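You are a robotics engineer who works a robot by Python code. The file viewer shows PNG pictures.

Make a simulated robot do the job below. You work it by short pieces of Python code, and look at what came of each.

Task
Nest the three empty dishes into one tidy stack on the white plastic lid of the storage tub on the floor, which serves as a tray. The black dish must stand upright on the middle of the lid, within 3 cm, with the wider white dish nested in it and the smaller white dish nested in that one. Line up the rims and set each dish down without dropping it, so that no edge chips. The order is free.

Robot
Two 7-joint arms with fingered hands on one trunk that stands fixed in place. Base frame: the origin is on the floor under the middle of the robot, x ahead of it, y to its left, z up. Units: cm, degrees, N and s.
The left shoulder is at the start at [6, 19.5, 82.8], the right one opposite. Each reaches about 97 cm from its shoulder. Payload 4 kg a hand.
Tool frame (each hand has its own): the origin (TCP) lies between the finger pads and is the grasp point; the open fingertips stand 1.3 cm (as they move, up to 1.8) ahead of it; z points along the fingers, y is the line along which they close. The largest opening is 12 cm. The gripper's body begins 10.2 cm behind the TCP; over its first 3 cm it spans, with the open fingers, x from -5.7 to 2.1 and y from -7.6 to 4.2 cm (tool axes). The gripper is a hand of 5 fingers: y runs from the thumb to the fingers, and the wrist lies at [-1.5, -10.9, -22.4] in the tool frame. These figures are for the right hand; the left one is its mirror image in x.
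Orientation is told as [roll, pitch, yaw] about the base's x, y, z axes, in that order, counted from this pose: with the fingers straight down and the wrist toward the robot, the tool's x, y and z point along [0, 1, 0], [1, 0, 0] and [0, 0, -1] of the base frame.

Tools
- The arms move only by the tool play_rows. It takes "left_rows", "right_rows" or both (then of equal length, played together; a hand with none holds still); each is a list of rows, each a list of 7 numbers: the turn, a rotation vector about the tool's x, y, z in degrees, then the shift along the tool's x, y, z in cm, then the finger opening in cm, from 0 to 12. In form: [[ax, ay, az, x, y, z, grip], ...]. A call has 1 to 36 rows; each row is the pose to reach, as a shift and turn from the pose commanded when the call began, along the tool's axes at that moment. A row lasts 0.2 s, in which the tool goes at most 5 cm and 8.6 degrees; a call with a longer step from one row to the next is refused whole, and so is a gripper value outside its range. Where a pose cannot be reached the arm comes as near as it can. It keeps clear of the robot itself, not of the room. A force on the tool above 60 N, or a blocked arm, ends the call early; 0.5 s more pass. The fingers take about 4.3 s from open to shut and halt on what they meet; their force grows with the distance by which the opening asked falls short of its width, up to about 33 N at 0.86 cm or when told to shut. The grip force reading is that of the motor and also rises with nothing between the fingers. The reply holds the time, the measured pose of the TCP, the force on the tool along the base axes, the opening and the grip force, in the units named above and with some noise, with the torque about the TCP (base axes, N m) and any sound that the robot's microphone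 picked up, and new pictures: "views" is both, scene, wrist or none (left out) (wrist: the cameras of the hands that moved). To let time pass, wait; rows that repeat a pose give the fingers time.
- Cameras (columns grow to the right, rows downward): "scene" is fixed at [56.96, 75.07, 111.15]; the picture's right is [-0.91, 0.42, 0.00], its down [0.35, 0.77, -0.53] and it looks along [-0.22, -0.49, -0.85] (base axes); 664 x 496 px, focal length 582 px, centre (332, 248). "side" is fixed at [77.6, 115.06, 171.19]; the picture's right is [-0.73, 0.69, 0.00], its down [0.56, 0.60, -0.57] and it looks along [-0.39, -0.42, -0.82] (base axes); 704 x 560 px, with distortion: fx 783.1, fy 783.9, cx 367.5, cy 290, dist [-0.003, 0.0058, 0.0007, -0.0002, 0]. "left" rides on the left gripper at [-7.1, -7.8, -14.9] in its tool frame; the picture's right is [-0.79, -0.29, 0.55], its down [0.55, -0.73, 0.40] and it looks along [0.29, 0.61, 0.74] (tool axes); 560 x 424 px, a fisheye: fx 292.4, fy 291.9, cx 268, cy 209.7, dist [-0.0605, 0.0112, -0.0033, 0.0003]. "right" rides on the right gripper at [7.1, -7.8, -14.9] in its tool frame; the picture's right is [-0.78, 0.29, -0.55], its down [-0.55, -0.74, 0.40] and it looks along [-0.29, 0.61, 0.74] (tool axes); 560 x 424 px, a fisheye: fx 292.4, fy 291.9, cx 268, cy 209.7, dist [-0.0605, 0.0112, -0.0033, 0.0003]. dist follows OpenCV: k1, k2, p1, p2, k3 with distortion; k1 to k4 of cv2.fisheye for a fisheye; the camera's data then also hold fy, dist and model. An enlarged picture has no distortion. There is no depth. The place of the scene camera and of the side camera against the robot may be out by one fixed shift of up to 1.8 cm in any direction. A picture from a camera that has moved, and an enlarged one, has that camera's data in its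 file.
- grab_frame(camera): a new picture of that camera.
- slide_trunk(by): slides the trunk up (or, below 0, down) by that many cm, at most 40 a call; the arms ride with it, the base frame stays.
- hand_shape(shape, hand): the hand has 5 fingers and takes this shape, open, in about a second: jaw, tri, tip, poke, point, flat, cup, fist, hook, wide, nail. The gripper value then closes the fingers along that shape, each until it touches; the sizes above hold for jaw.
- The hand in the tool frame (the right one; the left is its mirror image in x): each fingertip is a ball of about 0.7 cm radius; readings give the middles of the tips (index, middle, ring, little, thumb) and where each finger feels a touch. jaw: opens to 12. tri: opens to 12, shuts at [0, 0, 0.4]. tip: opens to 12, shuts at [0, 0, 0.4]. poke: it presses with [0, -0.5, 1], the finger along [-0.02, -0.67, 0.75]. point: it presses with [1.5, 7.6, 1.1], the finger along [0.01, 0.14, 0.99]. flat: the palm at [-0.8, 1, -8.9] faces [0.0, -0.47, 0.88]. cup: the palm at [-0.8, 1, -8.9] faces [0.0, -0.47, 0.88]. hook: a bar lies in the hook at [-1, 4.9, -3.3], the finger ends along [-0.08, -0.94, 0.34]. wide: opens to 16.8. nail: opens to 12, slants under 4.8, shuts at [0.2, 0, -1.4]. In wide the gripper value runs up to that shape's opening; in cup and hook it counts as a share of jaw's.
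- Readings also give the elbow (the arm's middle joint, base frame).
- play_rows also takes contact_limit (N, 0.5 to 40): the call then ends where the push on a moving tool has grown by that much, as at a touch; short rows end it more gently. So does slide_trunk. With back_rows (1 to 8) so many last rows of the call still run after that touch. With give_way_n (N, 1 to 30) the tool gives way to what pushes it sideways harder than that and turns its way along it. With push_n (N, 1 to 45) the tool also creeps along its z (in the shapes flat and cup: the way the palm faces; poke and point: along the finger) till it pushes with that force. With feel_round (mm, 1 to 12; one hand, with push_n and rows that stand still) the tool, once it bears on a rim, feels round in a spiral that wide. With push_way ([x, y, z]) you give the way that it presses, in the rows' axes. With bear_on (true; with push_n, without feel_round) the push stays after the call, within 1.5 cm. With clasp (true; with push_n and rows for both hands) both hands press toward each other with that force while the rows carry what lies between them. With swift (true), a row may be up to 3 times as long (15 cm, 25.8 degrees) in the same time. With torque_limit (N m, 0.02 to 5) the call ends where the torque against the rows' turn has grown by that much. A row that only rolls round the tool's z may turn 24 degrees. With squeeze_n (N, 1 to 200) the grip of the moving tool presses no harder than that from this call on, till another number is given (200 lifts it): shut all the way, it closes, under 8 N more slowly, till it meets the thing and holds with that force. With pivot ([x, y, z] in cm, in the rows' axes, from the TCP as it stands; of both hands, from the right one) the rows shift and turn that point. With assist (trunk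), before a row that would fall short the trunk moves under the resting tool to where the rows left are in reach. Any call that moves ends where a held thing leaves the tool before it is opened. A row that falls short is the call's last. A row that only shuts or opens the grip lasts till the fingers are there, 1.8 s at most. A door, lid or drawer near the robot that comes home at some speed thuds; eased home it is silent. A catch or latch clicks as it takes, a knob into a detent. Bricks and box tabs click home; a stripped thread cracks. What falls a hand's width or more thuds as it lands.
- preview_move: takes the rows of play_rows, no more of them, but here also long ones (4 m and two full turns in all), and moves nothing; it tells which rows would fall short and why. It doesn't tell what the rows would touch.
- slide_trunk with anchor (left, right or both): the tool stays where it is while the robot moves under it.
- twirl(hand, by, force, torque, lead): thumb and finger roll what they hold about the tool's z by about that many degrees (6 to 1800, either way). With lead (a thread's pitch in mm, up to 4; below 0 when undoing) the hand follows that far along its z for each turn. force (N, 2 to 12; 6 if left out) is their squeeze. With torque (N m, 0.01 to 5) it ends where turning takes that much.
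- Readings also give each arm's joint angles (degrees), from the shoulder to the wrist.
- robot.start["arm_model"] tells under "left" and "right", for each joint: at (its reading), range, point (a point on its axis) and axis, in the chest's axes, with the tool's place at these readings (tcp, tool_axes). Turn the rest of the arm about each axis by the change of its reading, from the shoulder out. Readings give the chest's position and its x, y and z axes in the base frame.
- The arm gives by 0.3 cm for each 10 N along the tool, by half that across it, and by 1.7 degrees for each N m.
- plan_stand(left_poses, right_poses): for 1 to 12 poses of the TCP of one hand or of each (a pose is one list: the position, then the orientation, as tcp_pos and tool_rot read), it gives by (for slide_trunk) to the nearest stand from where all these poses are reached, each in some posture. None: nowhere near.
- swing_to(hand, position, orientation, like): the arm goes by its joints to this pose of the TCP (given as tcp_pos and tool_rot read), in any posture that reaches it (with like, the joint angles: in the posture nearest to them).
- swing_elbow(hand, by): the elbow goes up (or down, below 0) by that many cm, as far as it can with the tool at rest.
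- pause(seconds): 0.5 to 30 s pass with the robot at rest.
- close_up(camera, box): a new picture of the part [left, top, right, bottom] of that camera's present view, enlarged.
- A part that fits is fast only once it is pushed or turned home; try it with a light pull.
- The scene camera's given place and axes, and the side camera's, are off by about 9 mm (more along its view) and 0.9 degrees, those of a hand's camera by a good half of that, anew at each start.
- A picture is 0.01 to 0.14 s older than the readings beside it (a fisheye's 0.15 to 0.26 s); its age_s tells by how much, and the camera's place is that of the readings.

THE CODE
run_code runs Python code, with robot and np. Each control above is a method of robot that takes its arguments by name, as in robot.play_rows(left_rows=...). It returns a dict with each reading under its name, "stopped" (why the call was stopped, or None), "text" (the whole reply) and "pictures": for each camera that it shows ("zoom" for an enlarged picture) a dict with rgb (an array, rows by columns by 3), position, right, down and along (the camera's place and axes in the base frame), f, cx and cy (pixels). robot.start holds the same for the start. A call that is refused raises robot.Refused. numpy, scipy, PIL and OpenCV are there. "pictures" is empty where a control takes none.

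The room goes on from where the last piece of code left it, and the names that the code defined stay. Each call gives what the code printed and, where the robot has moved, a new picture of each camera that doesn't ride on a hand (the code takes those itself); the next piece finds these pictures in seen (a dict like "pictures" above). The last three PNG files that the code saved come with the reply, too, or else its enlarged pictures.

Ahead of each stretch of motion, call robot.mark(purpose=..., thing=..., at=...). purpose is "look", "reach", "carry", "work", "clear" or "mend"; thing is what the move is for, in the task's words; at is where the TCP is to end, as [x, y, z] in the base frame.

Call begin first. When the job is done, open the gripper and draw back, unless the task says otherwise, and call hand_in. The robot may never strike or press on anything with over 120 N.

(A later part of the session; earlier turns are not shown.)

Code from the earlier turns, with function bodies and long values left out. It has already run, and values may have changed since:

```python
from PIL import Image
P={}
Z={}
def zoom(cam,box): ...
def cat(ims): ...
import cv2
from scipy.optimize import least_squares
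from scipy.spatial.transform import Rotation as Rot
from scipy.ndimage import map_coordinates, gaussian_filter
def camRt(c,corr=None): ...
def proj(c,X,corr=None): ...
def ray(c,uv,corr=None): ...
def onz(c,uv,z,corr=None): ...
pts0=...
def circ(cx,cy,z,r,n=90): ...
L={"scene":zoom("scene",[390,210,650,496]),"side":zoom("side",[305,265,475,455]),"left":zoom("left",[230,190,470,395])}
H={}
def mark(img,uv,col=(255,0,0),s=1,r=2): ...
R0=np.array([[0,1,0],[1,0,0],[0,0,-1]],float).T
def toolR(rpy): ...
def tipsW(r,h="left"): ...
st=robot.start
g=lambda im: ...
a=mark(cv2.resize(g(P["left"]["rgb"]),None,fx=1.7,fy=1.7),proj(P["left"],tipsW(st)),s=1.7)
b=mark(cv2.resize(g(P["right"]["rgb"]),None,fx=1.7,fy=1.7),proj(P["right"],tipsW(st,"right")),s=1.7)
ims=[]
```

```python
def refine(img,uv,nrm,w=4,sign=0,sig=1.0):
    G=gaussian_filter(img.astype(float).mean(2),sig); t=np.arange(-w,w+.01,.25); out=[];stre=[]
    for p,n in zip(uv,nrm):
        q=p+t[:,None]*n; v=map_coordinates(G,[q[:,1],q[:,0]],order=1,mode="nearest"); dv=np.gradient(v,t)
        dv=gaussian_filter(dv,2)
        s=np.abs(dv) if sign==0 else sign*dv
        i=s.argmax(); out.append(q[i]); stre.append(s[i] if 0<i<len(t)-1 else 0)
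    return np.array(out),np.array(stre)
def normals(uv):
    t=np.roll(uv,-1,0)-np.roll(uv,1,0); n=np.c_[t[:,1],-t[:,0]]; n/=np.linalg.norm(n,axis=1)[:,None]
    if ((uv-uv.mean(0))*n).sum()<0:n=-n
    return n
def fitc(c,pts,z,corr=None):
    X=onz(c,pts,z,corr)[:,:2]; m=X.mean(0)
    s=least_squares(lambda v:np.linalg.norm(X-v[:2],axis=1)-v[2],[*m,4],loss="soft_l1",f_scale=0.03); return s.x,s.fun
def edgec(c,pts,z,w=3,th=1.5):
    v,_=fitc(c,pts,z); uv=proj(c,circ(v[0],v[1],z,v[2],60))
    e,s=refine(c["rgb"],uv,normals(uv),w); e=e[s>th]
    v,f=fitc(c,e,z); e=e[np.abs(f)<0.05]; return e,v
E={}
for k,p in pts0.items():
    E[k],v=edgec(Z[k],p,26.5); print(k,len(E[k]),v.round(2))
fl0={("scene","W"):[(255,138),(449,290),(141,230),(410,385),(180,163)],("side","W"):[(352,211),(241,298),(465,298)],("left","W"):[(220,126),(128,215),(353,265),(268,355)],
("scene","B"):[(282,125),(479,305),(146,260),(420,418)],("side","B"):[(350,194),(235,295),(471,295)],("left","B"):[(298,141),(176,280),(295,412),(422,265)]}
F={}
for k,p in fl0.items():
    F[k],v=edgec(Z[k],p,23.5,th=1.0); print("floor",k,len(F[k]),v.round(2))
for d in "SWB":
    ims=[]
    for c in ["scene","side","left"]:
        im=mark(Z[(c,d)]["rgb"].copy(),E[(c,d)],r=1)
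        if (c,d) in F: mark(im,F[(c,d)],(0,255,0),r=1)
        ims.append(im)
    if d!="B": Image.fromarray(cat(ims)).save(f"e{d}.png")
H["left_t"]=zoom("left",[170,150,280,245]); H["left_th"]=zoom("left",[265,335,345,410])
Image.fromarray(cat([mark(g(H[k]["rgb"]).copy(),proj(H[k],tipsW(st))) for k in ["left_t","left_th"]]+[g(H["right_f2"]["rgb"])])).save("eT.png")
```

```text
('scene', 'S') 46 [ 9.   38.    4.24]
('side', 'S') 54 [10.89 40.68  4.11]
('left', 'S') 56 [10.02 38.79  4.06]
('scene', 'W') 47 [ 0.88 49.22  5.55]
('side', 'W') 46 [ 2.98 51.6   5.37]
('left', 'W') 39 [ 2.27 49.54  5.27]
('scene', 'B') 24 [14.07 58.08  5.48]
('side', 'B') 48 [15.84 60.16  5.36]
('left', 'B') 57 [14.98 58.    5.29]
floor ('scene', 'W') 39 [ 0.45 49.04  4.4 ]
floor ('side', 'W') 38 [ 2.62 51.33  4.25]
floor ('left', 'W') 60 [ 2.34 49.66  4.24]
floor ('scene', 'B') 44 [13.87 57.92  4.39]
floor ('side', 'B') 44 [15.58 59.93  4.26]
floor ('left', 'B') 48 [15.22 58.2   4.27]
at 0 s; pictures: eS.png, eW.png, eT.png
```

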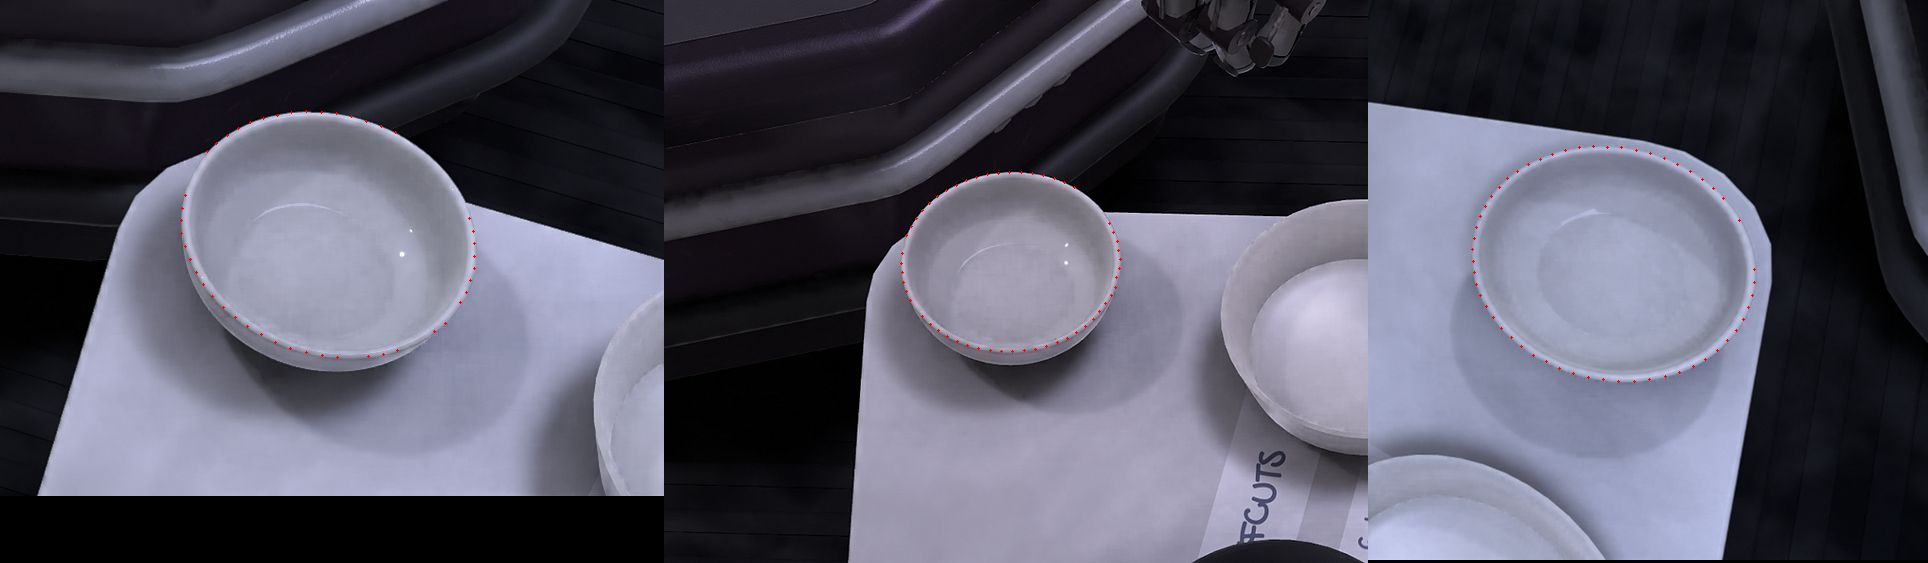

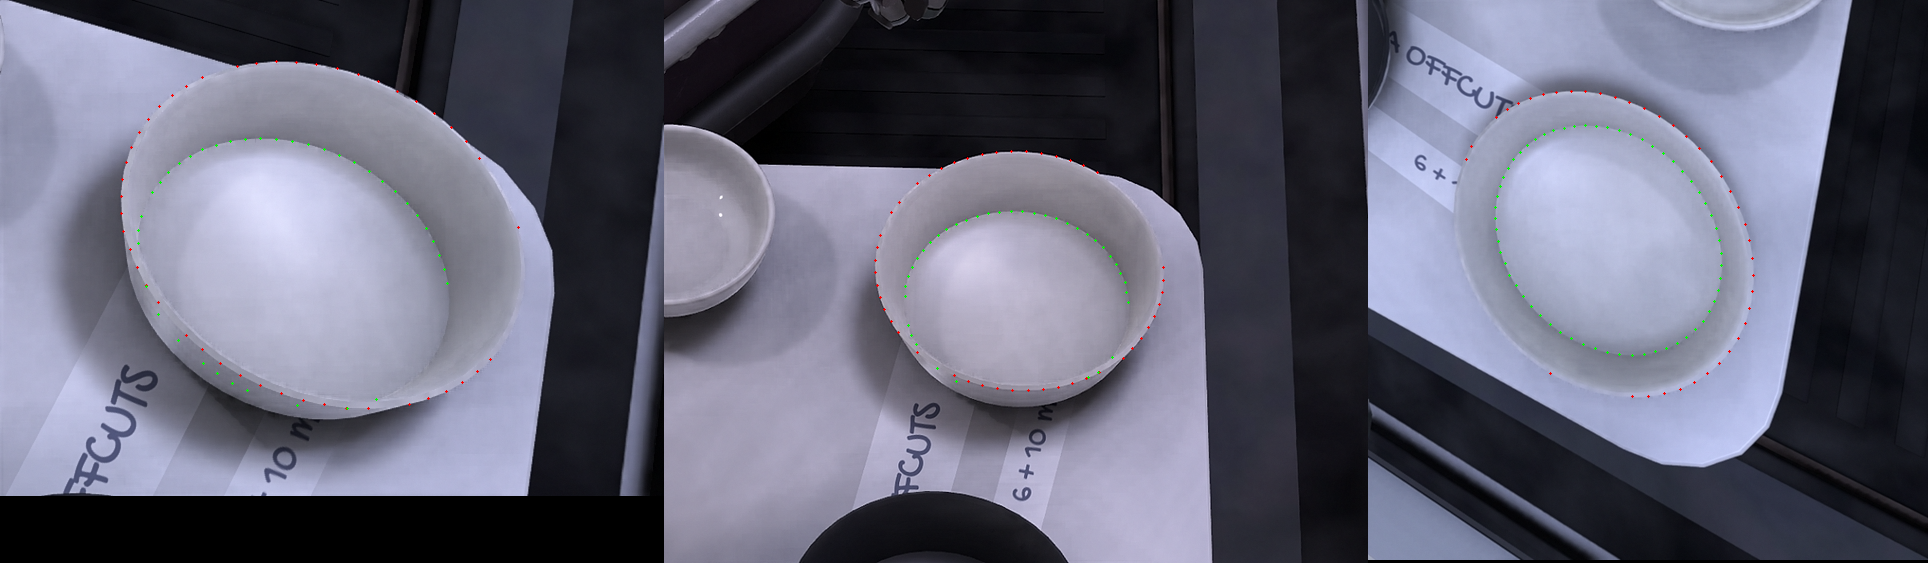

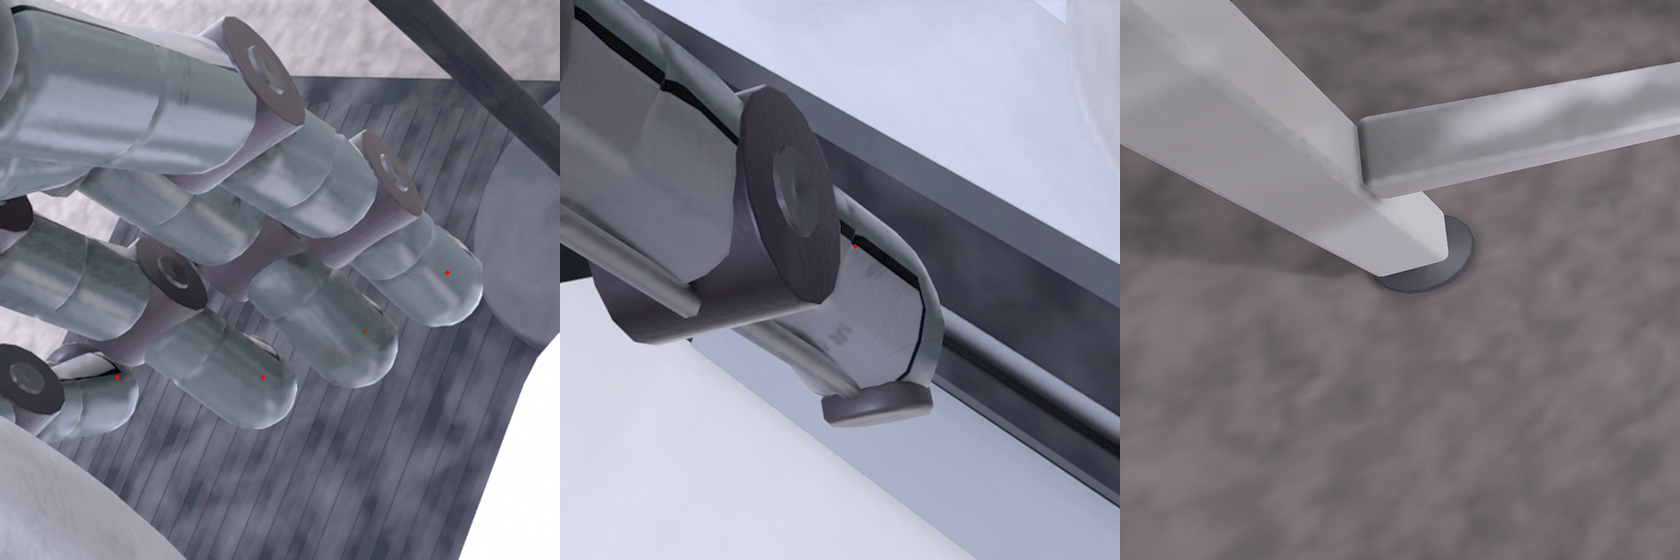

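```python
def edgel(c,a,b,n=15,w=3):
    a=np.array(a,float);b=np.array(b,float);uv=a+np.linspace(0,1,n)[:,None]*(b-a); t=(b-a)/np.linalg.norm(b-a)
    e,s=refine(c["rgb"],uv,np.tile([t[1],-t[0]],(n,1)),w); return e[s>2]
lidseg={"scene":[((303,80),(234,318)),((262,383),(455,455)),((538,430),(574,160)),((418,57),(470,73))],
"side":[((181,130),(161,435)),((230,498),(470,502)),((532,440),(523,130)),((310,64),(385,65))],
"left":[((125,62),(330,92)),((411,165),(375,370)),((305,401),(70,274)),((35,200),(75,88))]}
LE={c:np.vstack([edgel(L[c],a,b) for a,b in s]) for c,s in lidseg.items()}
cams=["scene","side","left"]
marks={ # name: list of (cam, pic, uv)
"led":[("scene",H["scene_b"],(230.5,121.5)),("side",H["side_b"],(242.5,216)),("left",H["left_b"],(462,401.5))],
"yel":[("scene",H["scene_b"],(383,355)),("side",H["side_b"],(419.5,379)),("left",H["left_b"],(310.5,496))],
"s1":[("scene",H["scene_b"],(100.5,130)),("side",H["side_b"],(137.5,249.5)),("left",H["left_b"],(424,382))],
"s2":[("scene",H["scene_b"],(259.5,405)),("side",H["side_b"],(332,443.5)),("left",H["left_b"],(261,483))],
"s3":[("scene",H["scene_b"],(290,433)),("side",H["side_b"],(363,460)),("left",H["left_b"],(249.5,494))],
"foot":[("scene",H["scene_f2"],(307,249)),("side",H["side_f2"],(355.5,276)),("left",H["left_f2"],(234,328))],
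"plus":[("scene",Z[("scene","B")],(485,58)),("side",Z[("side","B")],(445,110)),("left",Z[("left","B")],(509,481))],
}
tw=tipsW(st); tr=tipsW(st,"right")
known=[("scene",H["scene_l"],(175,285),tw[0],8),("scene",H["scene_l"],(228,350),tw[1],8),("scene",H["scene_l"],(300,398),tw[2],8),("scene",H["scene_l"],(380,403),tw[3],8),
("side",H["side_l"],(337,468),tw[3],5),("side",H["side_l"],(534,209),tw[4],5),
("scene",H["scene_r"],(148,402),tr[0],8),("scene",H["scene_r"],(137,358),tr[1],8),("scene",H["scene_r"],(116,300),tr[2],8),
("left",H["left_t"],(438,281),tw[0],5),("left",H["left_t"],(352,342),tw[1],5),("left",H["left_t"],(251,383),tw[2],5),("left",H["left_t"],(99,392),tw[3],6),("left",H["left_th"],(290,303),tw[4],12)]
mk=list(marks)
def unpack(v):
    C={c:v[6*i:6*i+6] for i,c in enumerate(cams)}
    D={d:v[18+4*i:22+4*i] for i,d in enumerate("SWB")}
    Fl={"W":v[30:32],"B":v[32:34]}; lid=v[34:40]; M={m:v[40+3*i:43+3*i] for i,m in enumerate(mk)}
    return C,D,Fl,lid,M
def lidres(X,lid):
    a=np.radians(lid[3]); u=np.array([np.cos(a),np.sin(a)]);w=np.array([-u[1],u[0]]); q=X[:,:2]-lid[:2]
    return np.maximum(np.abs(q@u)-lid[4],np.abs(q@w)-lid[5])
def res(v):
    C,D,Fl,lid,M=unpack(v); r=[]
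    for c in cams:
        s=(0.4,0.5) if c=="left" else (1.3,0.9)
        r+= [C[c][:3]/s[0],C[c][3:]/s[1]]
        for d in "SWB":
            r.append((np.linalg.norm(onz(Z[(c,d)],E[(c,d)],D[d][2],C[c])[:,:2]-D[d][:2],axis=1)-D[d][3])/0.08)
            if d in Fl: r.append((np.linalg.norm(onz(Z[(c,d)],F[(c,d)],Fl[d][0],C[c])[:,:2]-D[d][:2],axis=1)-Fl[d][1])/0.08)
        r.append(lidres(onz(L[c],LE[c],lid[2],C[c]),lid)/0.12)
    for m in mk:
        for c,pic,uv in marks[m]: r.append((proj(pic,M[m],C[c])[0]-uv)/1.5)
    r.append([(M["foot"][2]-0.5)/0.3])
    for c,pic,uv,X,s in known: r.append((proj(pic,X,C[c])[0]-uv)/s)
    return np.concatenate(r)
v0=np.r_[np.zeros(18),10,39,26.5,4.1,2,50,26.5,5.3,15,58,26.5,5.3,23.5,4.2,23.5,4.2,15,53,22,45,19,13]
for m in mk: v0=np.r_[v0,onz(marks[m][0][1],marks[m][0][2],0.5 if m=="foot" else 25)[0]]
s=least_squares(res,v0); s=least_squares(res,s.x,loss="soft_l1")
C,D,Fl,lid,M=unpack(s.x)
np.set_printoptions(precision=2,suppress=True,linewidth=160)
print(C,D,Fl,lid,M,sep="\n"); print(np.std(s.fun),s.fun[-71:])
cov=np.linalg.inv(s.jac.T@s.jac); print(np.sqrt(np.diag(cov))[18:40])
```

```text
{'scene': array([-0.48,  1.62,  1.35,  0.33,  0.37, -0.07]), 'side': array([-0.11,  0.25, -1.15, -0.12,  0.35,  0.01]), 'left': array([ 0.1 , -0.36,  0.68,  0.55,  0.01,  0.01])}
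{'S': array([10.77, 38.73, 24.53,  4.2 ]), 'W': array([ 2.68, 49.87, 24.54,  5.49]), 'B': array([15.79, 58.65, 24.54,  5.47])}
{'W': array([22.16,  4.33]), 'B': array([22.1 ,  4.34])}
[15.39 54.1  21.53 45.09 18.75 13.27]
{'led': array([21.64, -6.36, 26.13]), 'yel': array([21.54,  5.5 , 26.03]), 's1': array([25.78, -8.04, 25.92]), 's2': array([26.12,  5.81, 26.07]), 's3': array([25.72,  7.31, 26.06]), 'foot': array([62.55, 21.44,  0.36]), 'plus': array([ 7.51, 55.24, 21.64])}
0.34705355712633595 [-0.23 -0.24  0.26  0.11 -0.01  0.2  -0.18 -0.05  0.13 -0.18 -0.15  0.33 -0.24  0.09  0.22 -0.27 -0.05  0.1  -0.25 -0.18  0.34  0.12  0.02  0.09 -0.14 -0.13
  0.15  0.03 -0.06  0.2   1.45 -5.02 -1.19  1.65 -0.86  0.22  0.07 -0.94  0.03  1.74 -0.1   0.09 -0.48  0.87  0.13  0.72 -0.11 -0.1   0.04 -0.23 -0.1  -1.06
  1.15 -0.39  0.9  -0.36  0.05  0.09  0.02 -0.1   0.08  0.16 -0.16  0.36 -0.32 -0.37  0.9  -0.12 -0.55  0.46  0.42]
[0.08 0.07 0.11 0.01 0.09 0.08 0.11 0.02 0.08 0.07 0.1  0.02 0.11 0.01 0.11 0.01 0.08 0.07 0.12 0.15 0.05 0.04]
at 0 s; pictures: none, as the robot has not moved
```

```python
U=np.array([1,1,0])/2**.5; Wd=np.array([-1,1,0])/2**.5
X=onz(P["side"],[(567,368)],24,C["side"])[0]; print("mirror dish",X,X@U,X@Wd,"real",np.r_[D["B"][:2],0]@U,np.r_[D["B"][:2],0]@Wd)
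for uv in [(480,466),(487,345),(452,380),(470,380),(492,555),(260,525)]:
    for z in (0,4):
        X=onz(P["side"],[uv],z,C["side"])[0]; print(uv,z,X,round(X@U,1),round(X@Wd,1))
a=zoom("side",[330,0,704,300]); Image.fromarray(g(a["rgb"])).save("a.png")
a2=zoom("side",[120,0,440,255]); Image.fromarray(g(a2["rgb"])).save("b.png")
for yaw in (0,30,45,60,75,90):
    print(yaw,[robot.plan_stand(left_poses=[[*p,24.9,0,0,yaw]])["text"] for p in (D["B"][:2],lid[:2],D["W"][:2],D["S"][:2])])
```

```text
mirror dish [-9.41 83.62 24.  ] 52.47584738663174 65.78514271945934 real 52.6387886182882 30.309485188560092
(480, 466) 0 [11.48 81.01  0.  ] 65.4 49.2
(480, 466) 4 [13.03 81.81  4.  ] 67.1 48.6
(487, 345) 0 [-14.03  60.23   0.  ] 32.7 52.5
(487, 345) 4 [-11.89  61.52   4.  ] 35.1 51.9
(452, 380) 0 [-0.17 61.08  0.  ] 43.1 43.3
(452, 380) 4 [ 1.66 62.34  4.  ] 45.3 42.9
(470, 380) 0 [-3.42 64.13  0.  ] 42.9 47.8
(470, 380) 4 [-1.52 65.33  4.  ] 45.1 47.3
(492, 555) 0 [24.68 96.5   0.  ] 85.7 50.8
(492, 555) 4 [25.92 96.95  4.  ] 86.9 50.2
(260, 525) 0 [57.31 56.97  0.  ] 80.8 -0.2
(260, 525) 4 [57.8  58.34  4.  ] 82.1 0.4
0 ['by: 0.0', 'by: 0.0', 'by: 0.0', 'by: 0.0']
30 ['by: 0.0', 'by: 0.0', 'by: 0.0', 'by: 0.0']
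45 ['by: 0.0', 'by: 0.0', 'by: 0.0', 'by: 0.0']
60 ['by: 0.0', 'by: 0.0', 'by: 0.0', 'by: 0.0']
75 ['by: 0.0', 'by: 0.0', 'by: 0.0', 'by: 0.0']
90 ['by: 0.0', 'by: 0.0', 'by: 0.0', 'by: 0.0']
at 0 s; pictures: scene, side, a.png, b.png
```

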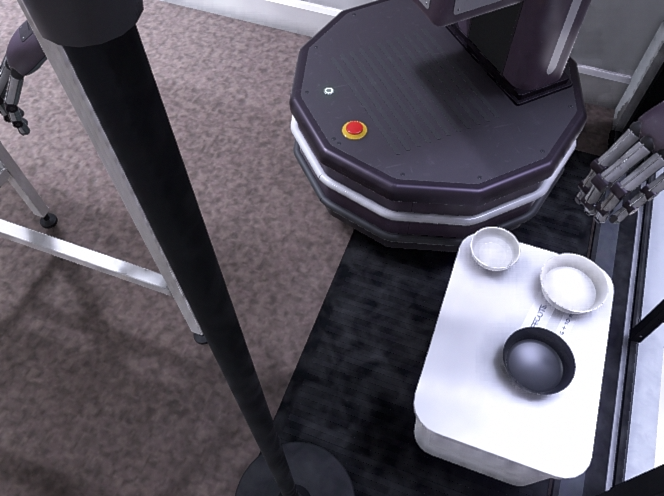

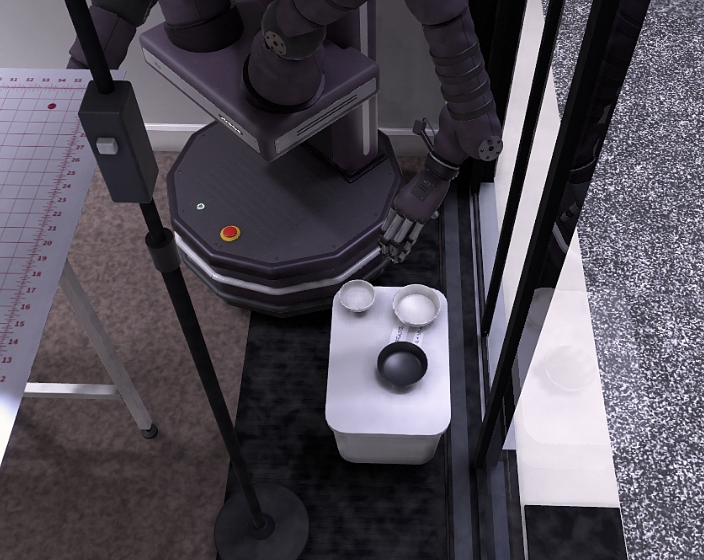

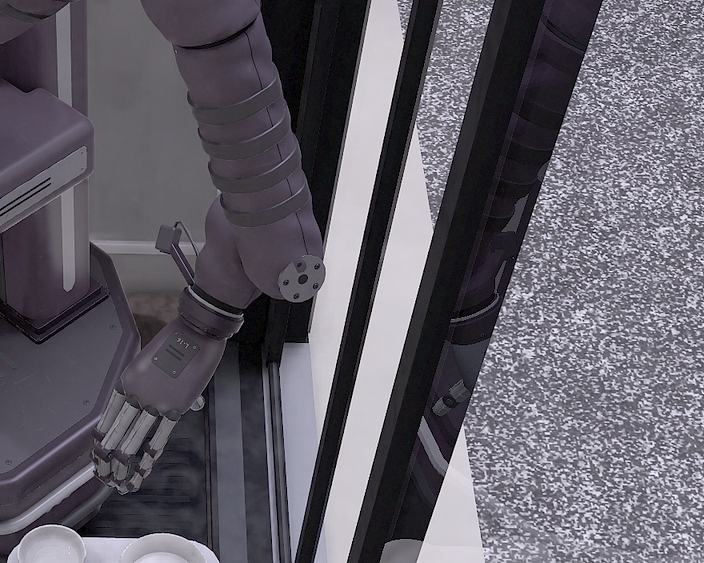

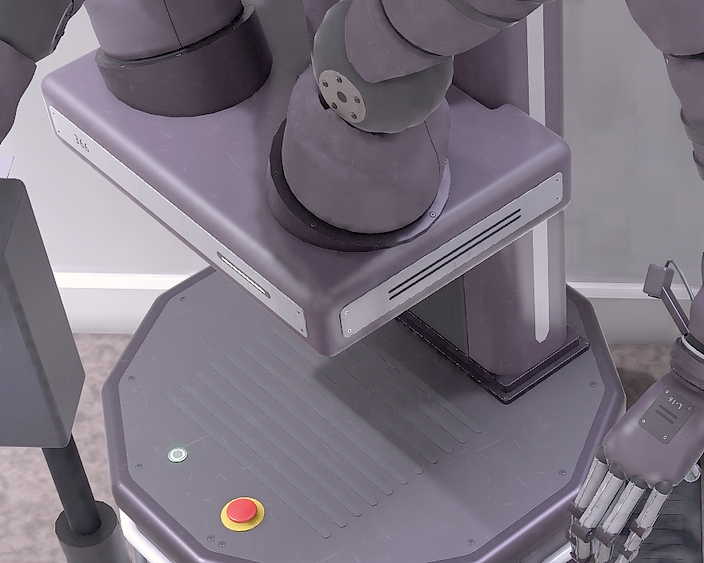

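```python
cmd={"p":np.array(st["left_tcp_pos"],float),"R":toolR(st["left_tool_rot"]),"g":12.0}
def torows(poses,base=None):
    b=base or cmd; rows=[]
    for p,R,gp in poses:
        rows.append([*np.degrees(Rot.from_matrix(b["R"].T@R).as_rotvec()),*(b["R"].T@(np.array(p)-b["p"])),gp])
    return [[float(x) for x in r] for r in rows]
for yw,ys in ((55,55),(55,40)):
    ps=[]
    for xy,y in ((D["B"][:2],yw),(lid[:2],yw),(D["W"][:2],yw),(lid[:2],yw),(D["S"][:2],ys),(lid[:2],ys)):
        for z in (31,24.5,31): ps.append(([*xy,z],toolR([0,0,y]),12))
    print(robot.preview_move(left_rows=torows(ps))["text"])
r=robot.grab_frame(camera="left"); print(r.keys(), r["text"])
```

```text
every row is in reach
left fingertips at the last pose, as now bent (base frame): [[19.7, 59.4, 30.4], [18.3, 60.4, 30.4], [17.0, 61.4, 30.9], [15.8, 62.4, 32.7], [11.6, 48.7, 30.7]]
every row is in reach
left fingertips at the last pose, as now bent (base frame): [[20.9, 58.1, 30.4], [19.8, 59.4, 30.4], [18.8, 60.8, 30.9], [17.9, 62.0, 32.7], [10.3, 49.9, 30.7]]
dict_keys(['stopped', 'text', 'taken', 'pictures']) taken
at 0 s; pictures: scene, side
```

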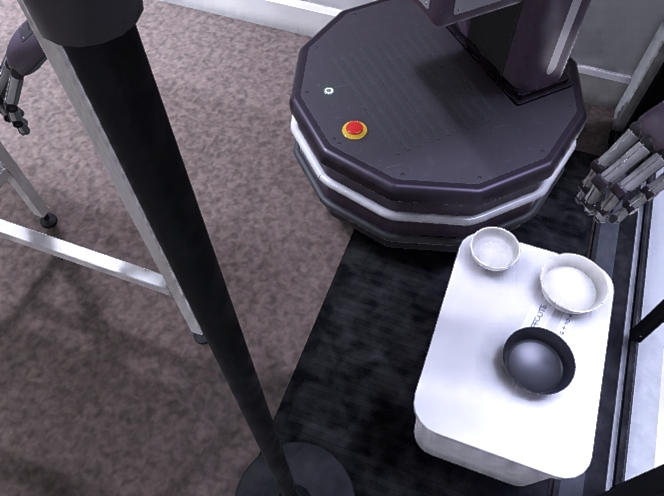

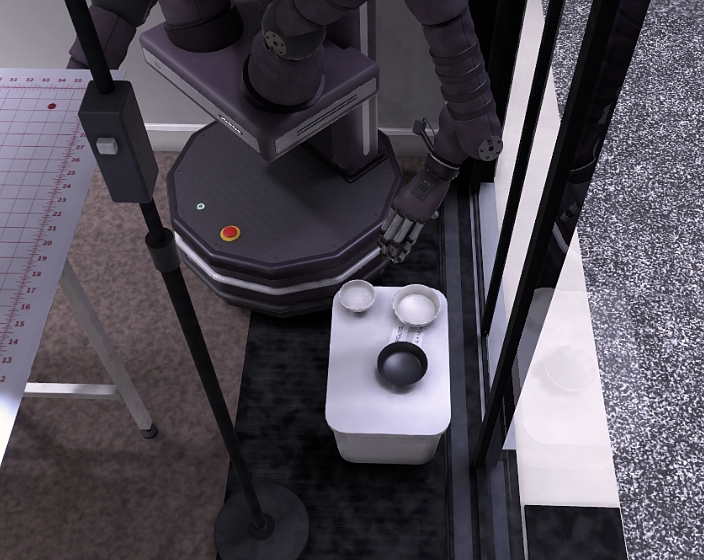

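```python
from scipy.spatial.transform import Slerp
LOG=[]
def show(r):
    LOG.append(r)
    print("stopped:",r["stopped"])
    print("\n".join(l for l in r["text"].split("\n") if not l.startswith("right") and not l.startswith("chest axes")))
    print("elbow w",round(np.array(r["left_elbow"])@Wd,1))
def play(poses,**kw):
    r=robot.play_rows(left_rows=torows(poses),**kw)
    if r["stopped"]: cmd.update(p=np.array(r["left_tcp_pos"],float),R=toolR(r["left_tool_rot"]),g=poses[-1][2])
    else: cmd.update(p=np.array(poses[-1][0],float),R=poses[-1][1],g=poses[-1][2])
    show(r); return r
def bez(ctrl,t):
    c=[np.array(x,float) for x in ctrl]
    while len(c)>1: c=[(1-t)*a+t*b for a,b in zip(c[:-1],c[1:])]
    return c[0]
def path(ctrl,R1=None,g1=None,n=10):
    R1=cmd["R"] if R1 is None else R1; g1=cmd["g"] if g1 is None else g1
    sl=Slerp([0,1],Rot.from_matrix([cmd["R"],R1])); out=[]
    for i in range(1,n+1):
        t=i/n; s=min(1,t*t*(3-2*t))
        out.append((bez([cmd["p"]]+list(ctrl),s),sl(s).as_matrix(),cmd["g"]+(g1-cmd["g"])*s))
    return out
Bp=D["B"][:2]
robot.mark(purpose="reach",thing="black dish",at=[float(Bp[0]),float(Bp[1]),24.6])
r=robot.hand_shape(shape="tri",hand="left"); show(r)
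r=play(path([[Bp[0],Bp[1]-2,42],[*Bp,28.5]],toolR([0,0,55]),n=14))
a=robot.grab_frame(camera="left")["pictures"]["left"]; P["left1"]=a
im=cv2.resize(g(a["rgb"]),None,fx=2,fy=2)
for d in "SWB": mark(im,proj(a,circ(*D[d],40),C["left"]),s=2,r=1)
mark(im,proj(a,tipsW(r),C["left"]),(0,255,0),s=2)
Image.fromarray(im).save("a1.png")
```

```text
stopped: None
time: 0.9
left_tcp_pos: [6.67, 50.25, 53.6]
left_tool_rot: [0.2, 0.0, -0.1]
left_ft_force: [-0.1, -0.2, 0.1]
left_ft_torque: [-0.03, -0.03, 0.02]
left_grip_width: 12.01
left_finger_force: 0.1
left_shape: tri
left_fingertips: [[-0.9, 6.7, 0.48], [0.97, 6.68, 0.53], [2.43, -1.1, -5.83], [3.8, -1.18, -6.73], [0.01, -6.65, 0.02]]
left_joint angles: [101.2, 17.4, -0.1, 122.7, 59.8, 48.0, -152.9]
left_elbow: [3.23, 43.72, 108.4]
trunk travel left (down, up): [-25.0, 34.0]
chest position: [0.16, -1.34, 82.91]
elbow w 28.6
stopped: None
time: 5.1
left_tcp_pos: [15.94, 58.87, 28.4]
left_tool_rot: [0.0, -0.1, 55.2]
left_ft_force: [0.4, 0.4, -0.1]
left_ft_torque: [-0.01, 0.02, 0.02]
left_grip_width: 11.95
left_finger_force: 0.0
left_shape: tri
left_fingertips: [[-0.9, 6.7, 0.48], [0.97, 6.68, 0.53], [2.32, -1.05, -6.48], [3.7, -1.08, -7.33], [0.01, -6.65, 0.02]]
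left_joint angles: [72.3, 61.9, -23.5, 105.0, 143.3, 49.9, -161.3]
left_elbow: [14.45, 53.9, 85.03]
left joints allow a turn about the tool's z of: [310.0, -20.0]
trunk travel left (down, up): [-25.0, 34.0]
chest position: [0.12, -1.25, 83.28]
elbow w 27.9
at 5 s; pictures: scene, side, a1.png
```

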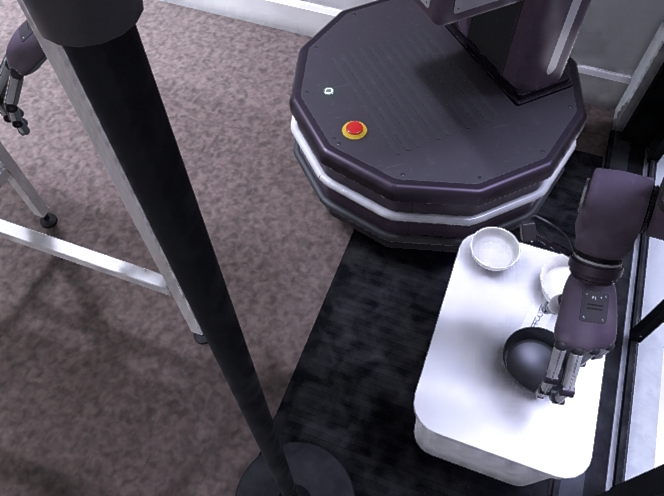

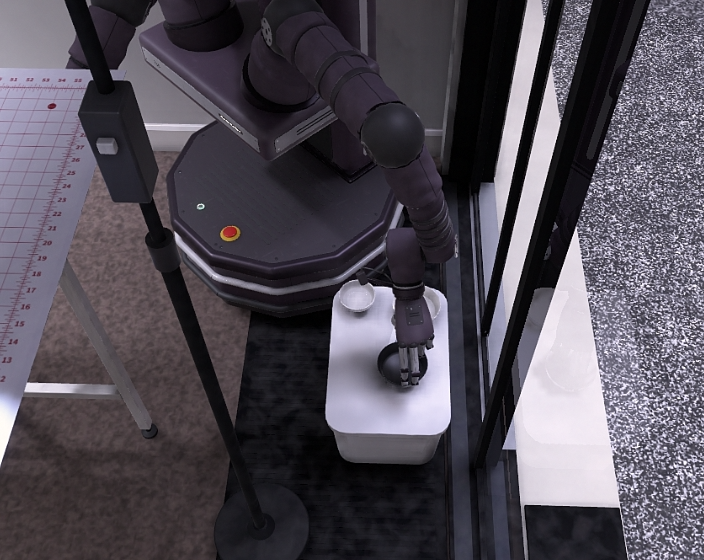

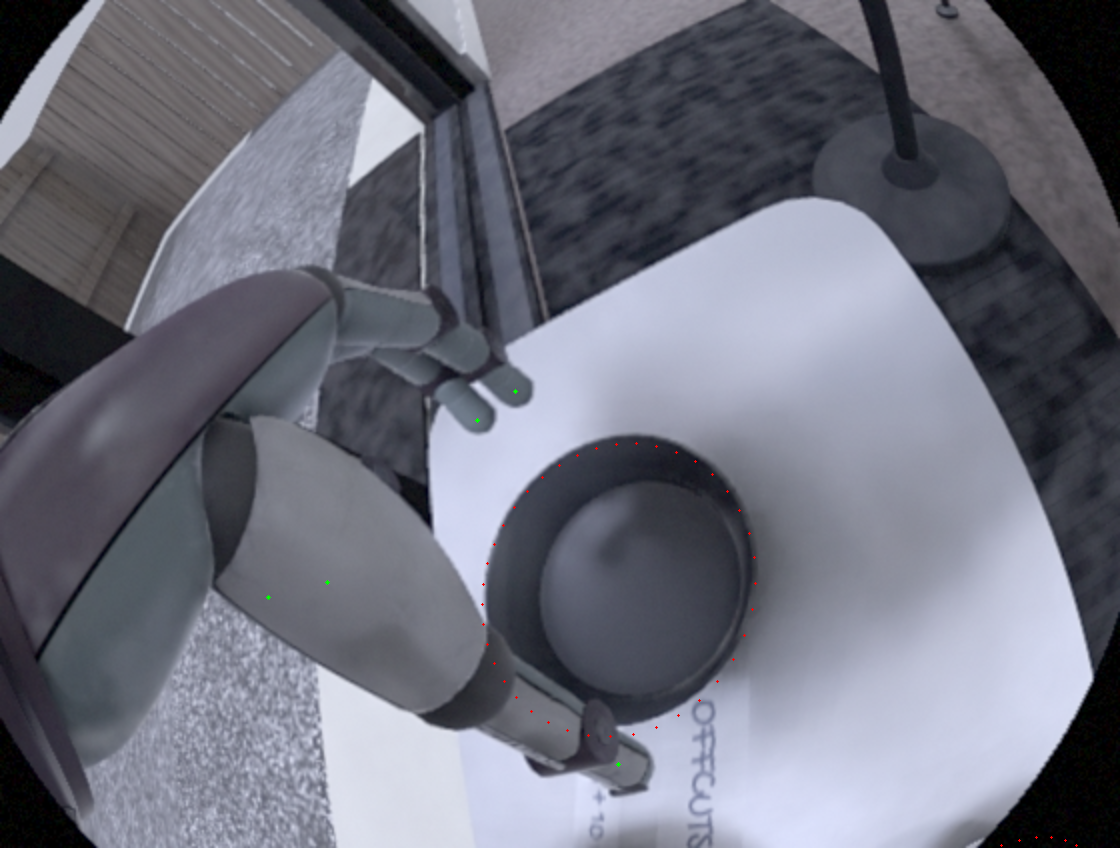

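```python
r1=r
V={}
V["B1"]=zoom("left",[225,195,400,380]); V["scene1"]=zoom("scene",[490,326,602,410]); V["side1"]=zoom("side",[350,310,468,404])
V["t1"]=zoom("left",[200,150,290,235])
V["scene1t"]=zoom("scene",[500,260,612,344])
for k,c in (("B1","left"),("scene1","scene"),("side1","side")): print(k,V[k]["position"],V[k]["along"])
def ov(pic,c,r=None,circs=()):
    im=g(pic["rgb"]).copy()
    for ci in circs: mark(im,proj(pic,circ(*ci,40),C[c]),r=1)
    if r is not None: mark(im,proj(pic,tipsW(r)[[0,1,4]],C[c]),(0,255,0))
    return im
Image.fromarray(cat([ov(V["B1"],"left",r,[D["B"]]),ov(V["t1"],"left",r)])).save("a2.png")
Image.fromarray(cat([ov(V["scene1"],"scene",r,[D["B"]]),ov(V["side1"],"side",r,[D["B"]]),ov(V["scene1t"],"scene",r)])).save("a3.png")
```

```text
B1 [17.26 48.39 43.31] [ 0.11  0.67 -0.74]
scene1 [ 56.96  75.07 111.15] [-0.22 -0.49 -0.85]
side1 [ 77.6  115.06 171.19] [-0.39 -0.42 -0.82]
at 5 s; pictures: a2.png
```

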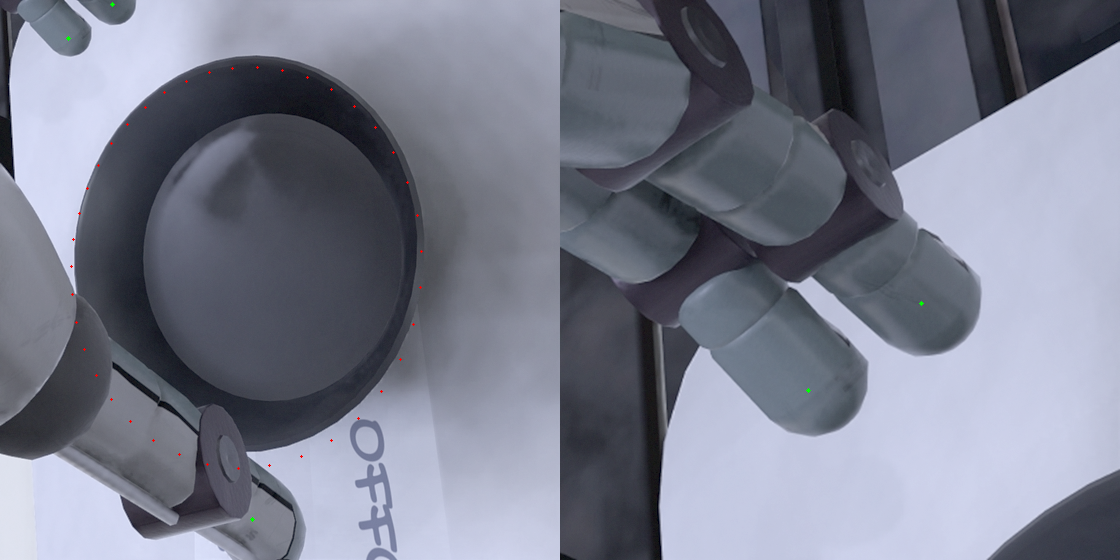

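View /workdir/runs/start0/a3.png

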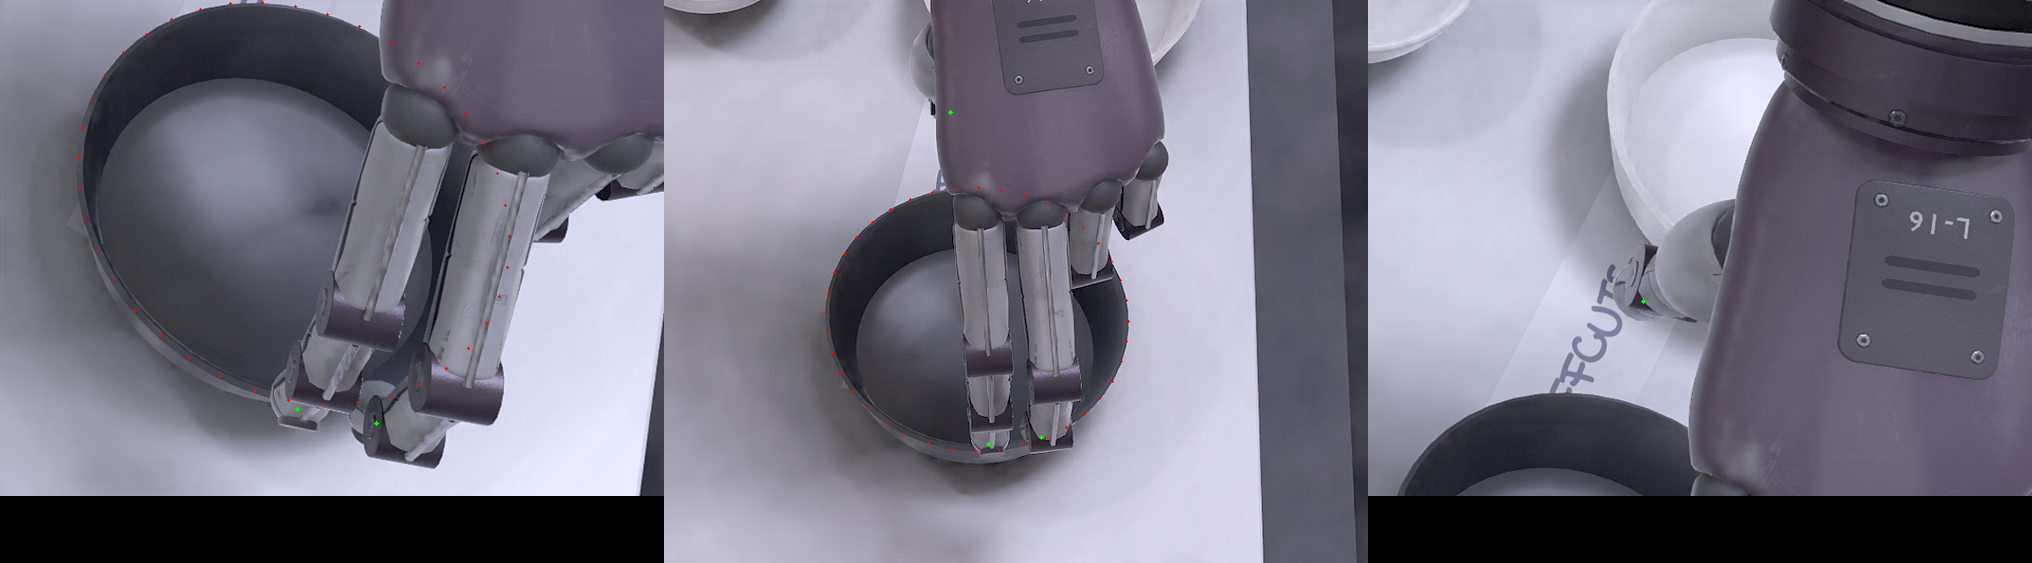

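```python
gp=lambda pic:{**pic,"rgb":g(pic["rgb"])}
eB1,v=edgec(gp(V["B1"]),[(256,55),(75,260),(424,245),(255,450),(357,416)],24.5,w=3,th=1.0); print(len(eB1),v)
fB1,v=edgec(gp(V["B1"]),[(275,114),(143,258),(404,255),(272,400)],22.1,w=3,th=1.0); print(len(fB1),v)
a=P["left1"]
# lid edges in the fisheye
def lidpts(lid,n=12):
    an=np.radians(lid[3]); u=np.array([np.cos(an),np.sin(an),0]);w=np.array([-u[1],u[0],0]); o=np.array(lid[:3]); X=[];N=[]
    for sg in (1,-1):
        for t in np.linspace(-1,1,n):
            X.append(o+sg*lid[4]*u+t*(lid[5]-4.5)*w);N.append(sg*u); X.append(o+sg*lid[5]*w+t*(lid[4]-4.5)*u);N.append(sg*w)
    return np.array(X),np.array(N)
V["L1a"]=zoom("left",[250,70,470,200]); V["L1b"]=zoom("left",[440,110,560,360]); V["f1"]=zoom("left",[445,0,505,50]); V["p1"]=zoom("left",[280,370,380,424])
L1={}
for k in ("L1a","L1b"):
    X,N=lidpts(lid,25); uv=proj(V[k],X,C["left"]); n=proj(V[k],X+0.1*N,C["left"])-uv; n/=np.linalg.norm(n,axis=1)[:,None]
    ok=(uv>15).all(1)&(uv<545).all(1)&((N@U>0.9)|(N@Wd<-0.9)); e,sg=refine(V[k]["rgb"],uv[ok],n[ok],14,sign=-1); L1[k]=e[sg>15]; print(k,len(L1[k]))
im=mark(mark(g(V["B1"]["rgb"]).copy(),eB1,r=1),fB1,r=1)
Image.fromarray(cat([im,mark(V["L1a"]["rgb"].copy(),L1["L1a"],r=1),mark(V["L1b"]["rgb"].copy(),L1["L1b"],r=1)])).save("a2.png")
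Image.fromarray(cat([mark(g(V["f1"]["rgb"]).copy(),proj(V["f1"],M["foot"],C["left"])),mark(V["p1"]["rgb"].copy(),proj(V["p1"],M["plus"],C["left"]))])).save("a3.png")
t1=tipsW(r1)
known2=[("scene",V["scene1"],(299,400),t1[0],3),("scene",V["scene1"],(378,415),t1[1],4),("side",V["side1"],(326,434),t1[0],3),("scene",V["scene1t"],(277,290),t1[4],4),
("left",V["t1"],(366,299),t1[0],4),("left",V["t1"],(250,379),t1[1],4)]
nv=len(s.x)
def res2(v):
    C,D,Fl,lid,M=unpack(v); r=[res(v[:nv])]; c1=C["left"]+v[nv:nv+6]
    r+=[v[nv:nv+3]/0.05,v[nv+3:nv+6]/0.1]
    r.append((np.linalg.norm(onz(V["B1"],eB1,D["B"][2],c1)[:,:2]-D["B"][:2],axis=1)-D["B"][3])/0.06)
    r.append((np.linalg.norm(onz(V["B1"],fB1,Fl["B"][0],c1)[:,:2]-D["B"][:2],axis=1)-Fl["B"][1])/0.05)
    for k in L1: r.append(lidres(onz(V[k],L1[k],lid[2],c1),lid)/0.1)
    for c,pic,uv,X,sd in known2: r.append((proj(pic,X,C[c])[0]-uv)/sd)
    return np.concatenate(r)
s2=least_squares(res2,np.r_[s.x,np.zeros(6)],loss="soft_l1")
C,D,Fl,lid,M=unpack(s2.x); print(C,D,Fl,lid,M,s2.x[nv:],sep="\n"); print(np.std(s2.fun),s2.fun[-12:],res(s2.x[:nv])[-29:])
```

```text
46 [15.85 58.64  5.62]
57 [15.87 58.6   4.45]
L1a 29
L1b 43
{'scene': array([-0.75,  1.55,  1.2 ,  0.43,  0.25, -0.23]), 'side': array([-0.55,  0.32, -1.6 , -0.09,  0.19, -0.12]), 'left': array([ 0.04, -0.26,  0.75,  0.43, -0.03, -0.17])}
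{'S': array([10.79, 38.83, 24.35,  4.21]), 'W': array([ 2.72, 50.04, 24.37,  5.51]), 'B': array([15.9 , 58.79, 24.37,  5.49])}
{'W': array([21.99,  4.34]), 'B': array([21.93,  4.36])}
[15.47 54.24 21.35 44.95 18.8  13.3 ]
{'led': array([21.53, -6.46, 25.87]), 'yel': array([21.47,  5.45, 25.8 ]), 's1': array([25.67, -8.16, 25.66]), 's2': array([26.07,  5.74, 25.84]), 's3': array([25.67,  7.25, 25.83]), 'foot': array([62.66, 21.34,  0.13]), 'plus': array([ 7.58, 55.4 , 21.47])}
[-0.02  0.15 -0.03  0.09 -0.12 -0.05]
1.974996260412389 [ 0.33  0.13  0.17 -0.38 -0.7   1.06 -0.22  0.89 -0.43 -0.27  0.13  1.78] [-1.25  1.01 -0.6   0.86 -0.87  0.05 -0.75 -0.08 -0.9  -1.08  0.17 -0.81  0.01 -0.1   0.32  0.32  0.28  0.09  0.35  0.68 -0.91  0.83 -0.94  0.05  0.39  0.14
 -0.94  1.28  0.3 ]
at 5 s; pictures: a2.png, a3.png
```

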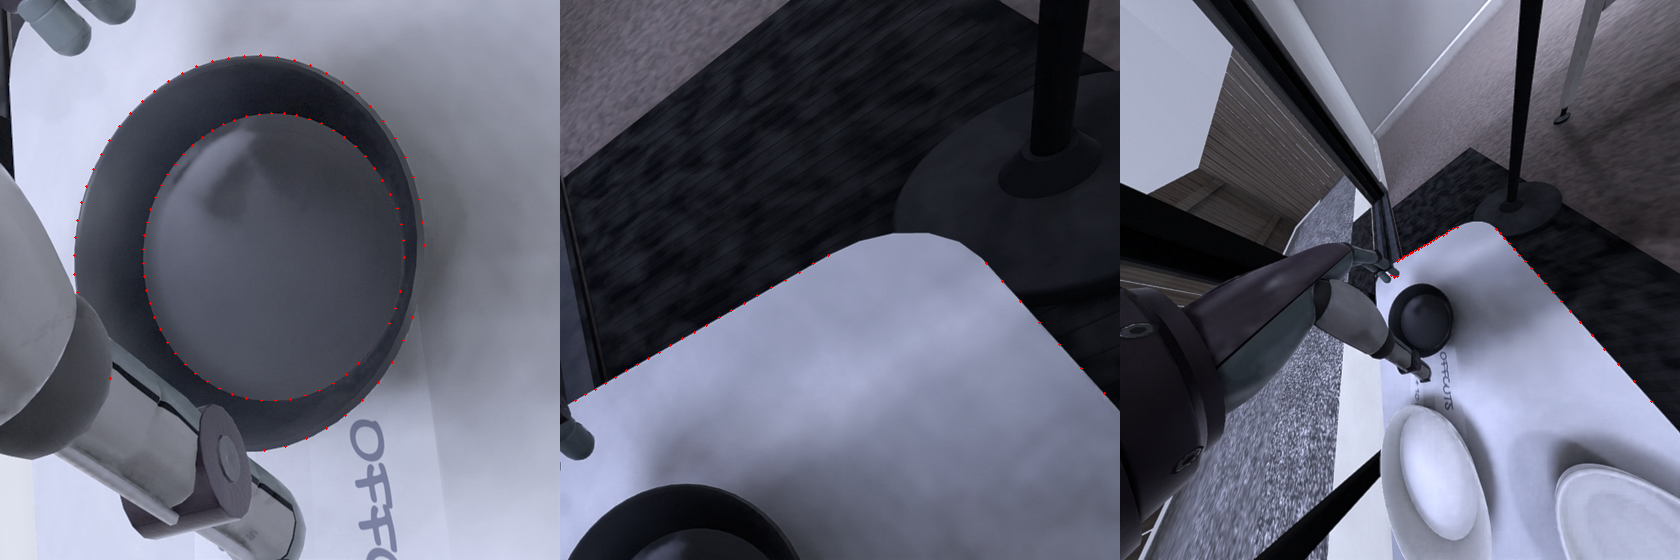

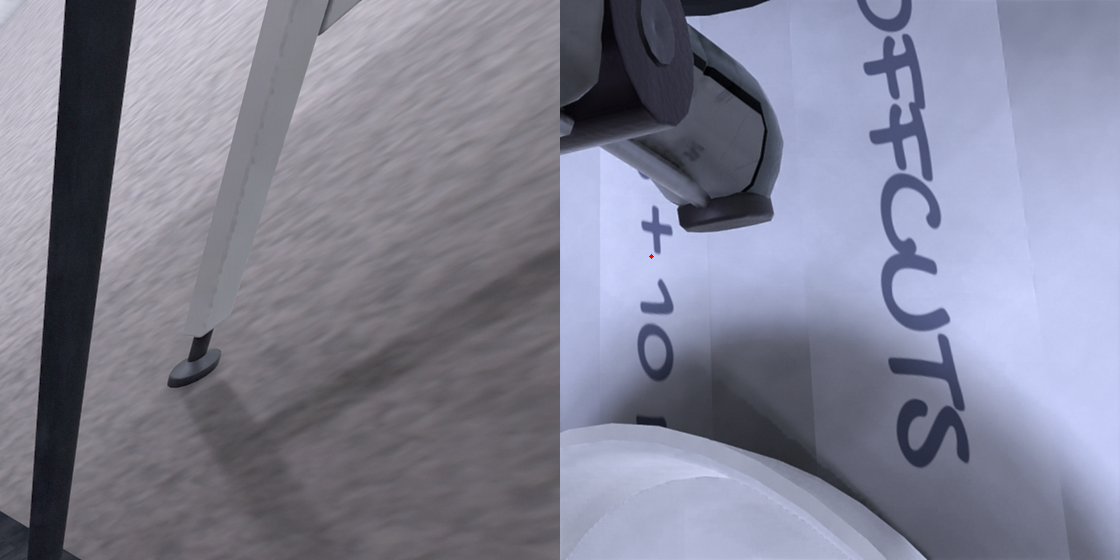

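```python
def sync(r): cmd.update(p=np.array(r["left_tcp_pos"],float),R=toolR(r["left_tool_rot"]))
def RT(yaw,tilt=0): return toolR([0,-tilt,yaw])
sync(r1); Bp=D["B"][:2]
RB=RT(55,1.0); print((RB@np.array([[0,6.2,.5],[0,-6.2,.1]]).T).T)
robot.mark(purpose="reach",thing="black dish",at=[float(Bp[0]),float(Bp[1]),24.2])
r=play(path([[*Bp,24.2]],RB,n=9),contact_limit=4)
if not r["stopped"]:
    r=play([(cmd["p"],cmd["R"],x) for x in (11.4,10.8,10.2,10.0)],squeeze_n=10)
r2=r; print(tipsW(r))
V["B2"]=zoom("left",[170,160,370,420]); V["scene2"]=zoom("scene",[484,316,596,410]); V["side2"]=zoom("side",[345,315,463,409])
Image.fromarray(cat([ov(V["B2"],"left",r,[D["B"]]),ov(V["scene2"],"scene",r,[D["B"]]),ov(V["side2"],"side",r,[D["B"]])])[:,:1920]).save("a2.png")
```

```text
[[ 3.56  5.09 -0.39]
 [-3.55 -5.08 -0.21]]
stopped: None
time: 7.5
left_tcp_pos: [15.82, 58.64, 24.23]
left_tool_rot: [0.1, -0.4, 55.2]
left_ft_force: [0.0, -0.2, -0.7]
left_ft_torque: [0.0, 0.05, -0.03]
left_grip_width: 11.95
left_finger_force: 0.0
left_shape: tri
left_fingertips: [[-0.9, 6.7, 0.48], [0.97, 6.68, 0.53], [2.32, -1.05, -6.48], [3.7, -1.08, -7.33], [0.01, -6.65, 0.02]]
left_joint angles: [67.3, 70.3, -29.6, 99.6, 146.9, 53.5, -155.7]
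left_elbow: [17.57, 52.62, 79.78]
left joints allow a turn about the tool's z of: [310.0, -10.0]
trunk travel left (down, up): [-25.0, 34.0]
chest position: [0.14, -1.28, 83.06]
elbow w 24.8
stopped: None
time: 9.6
left_tcp_pos: [15.72, 58.77, 24.17]
left_tool_rot: [0.2, -0.3, 55.2]
left_ft_force: [0.4, 0.3, 0.2]
left_mean force: [0.14, -0.1, 0.26]
left_ft_torque: [-0.02, 0.01, -0.01]
left_grip_width: 10.79
left_finger_force: 10.0
left_shape: tri
left_fingertips: [[-0.92, 6.12, 0.45], [0.98, 6.07, 0.44], [2.43, -0.78, -7.65], [3.71, -0.86, -8.22], [-0.04, -5.66, 0.46]]
left_touch: [[-0.82, 5.89, -0.27], [0.84, 5.51, 0.29], -, -, [0.0, -4.99, -0.26]]
left_joint angles: [67.3, 70.3, -29.6, 99.6, 146.9, 53.6, -155.7]
left_elbow: [17.57, 52.62, 79.78]
left joints allow a turn about the tool's z of: [310.0, -10.0]
trunk travel left (down, up): [-25.0, 34.0]
chest position: [0.14, -1.28, 83.06]
elbow w 24.8
[[19.97 63.27 23.75]
 [18.38 64.32 23.77]
 [13.28 59.47 31.82]
 [12.18 60.13 32.4 ]
 [12.52 54.1  23.68]]
at 10 s; pictures: scene, side, a2.png
```

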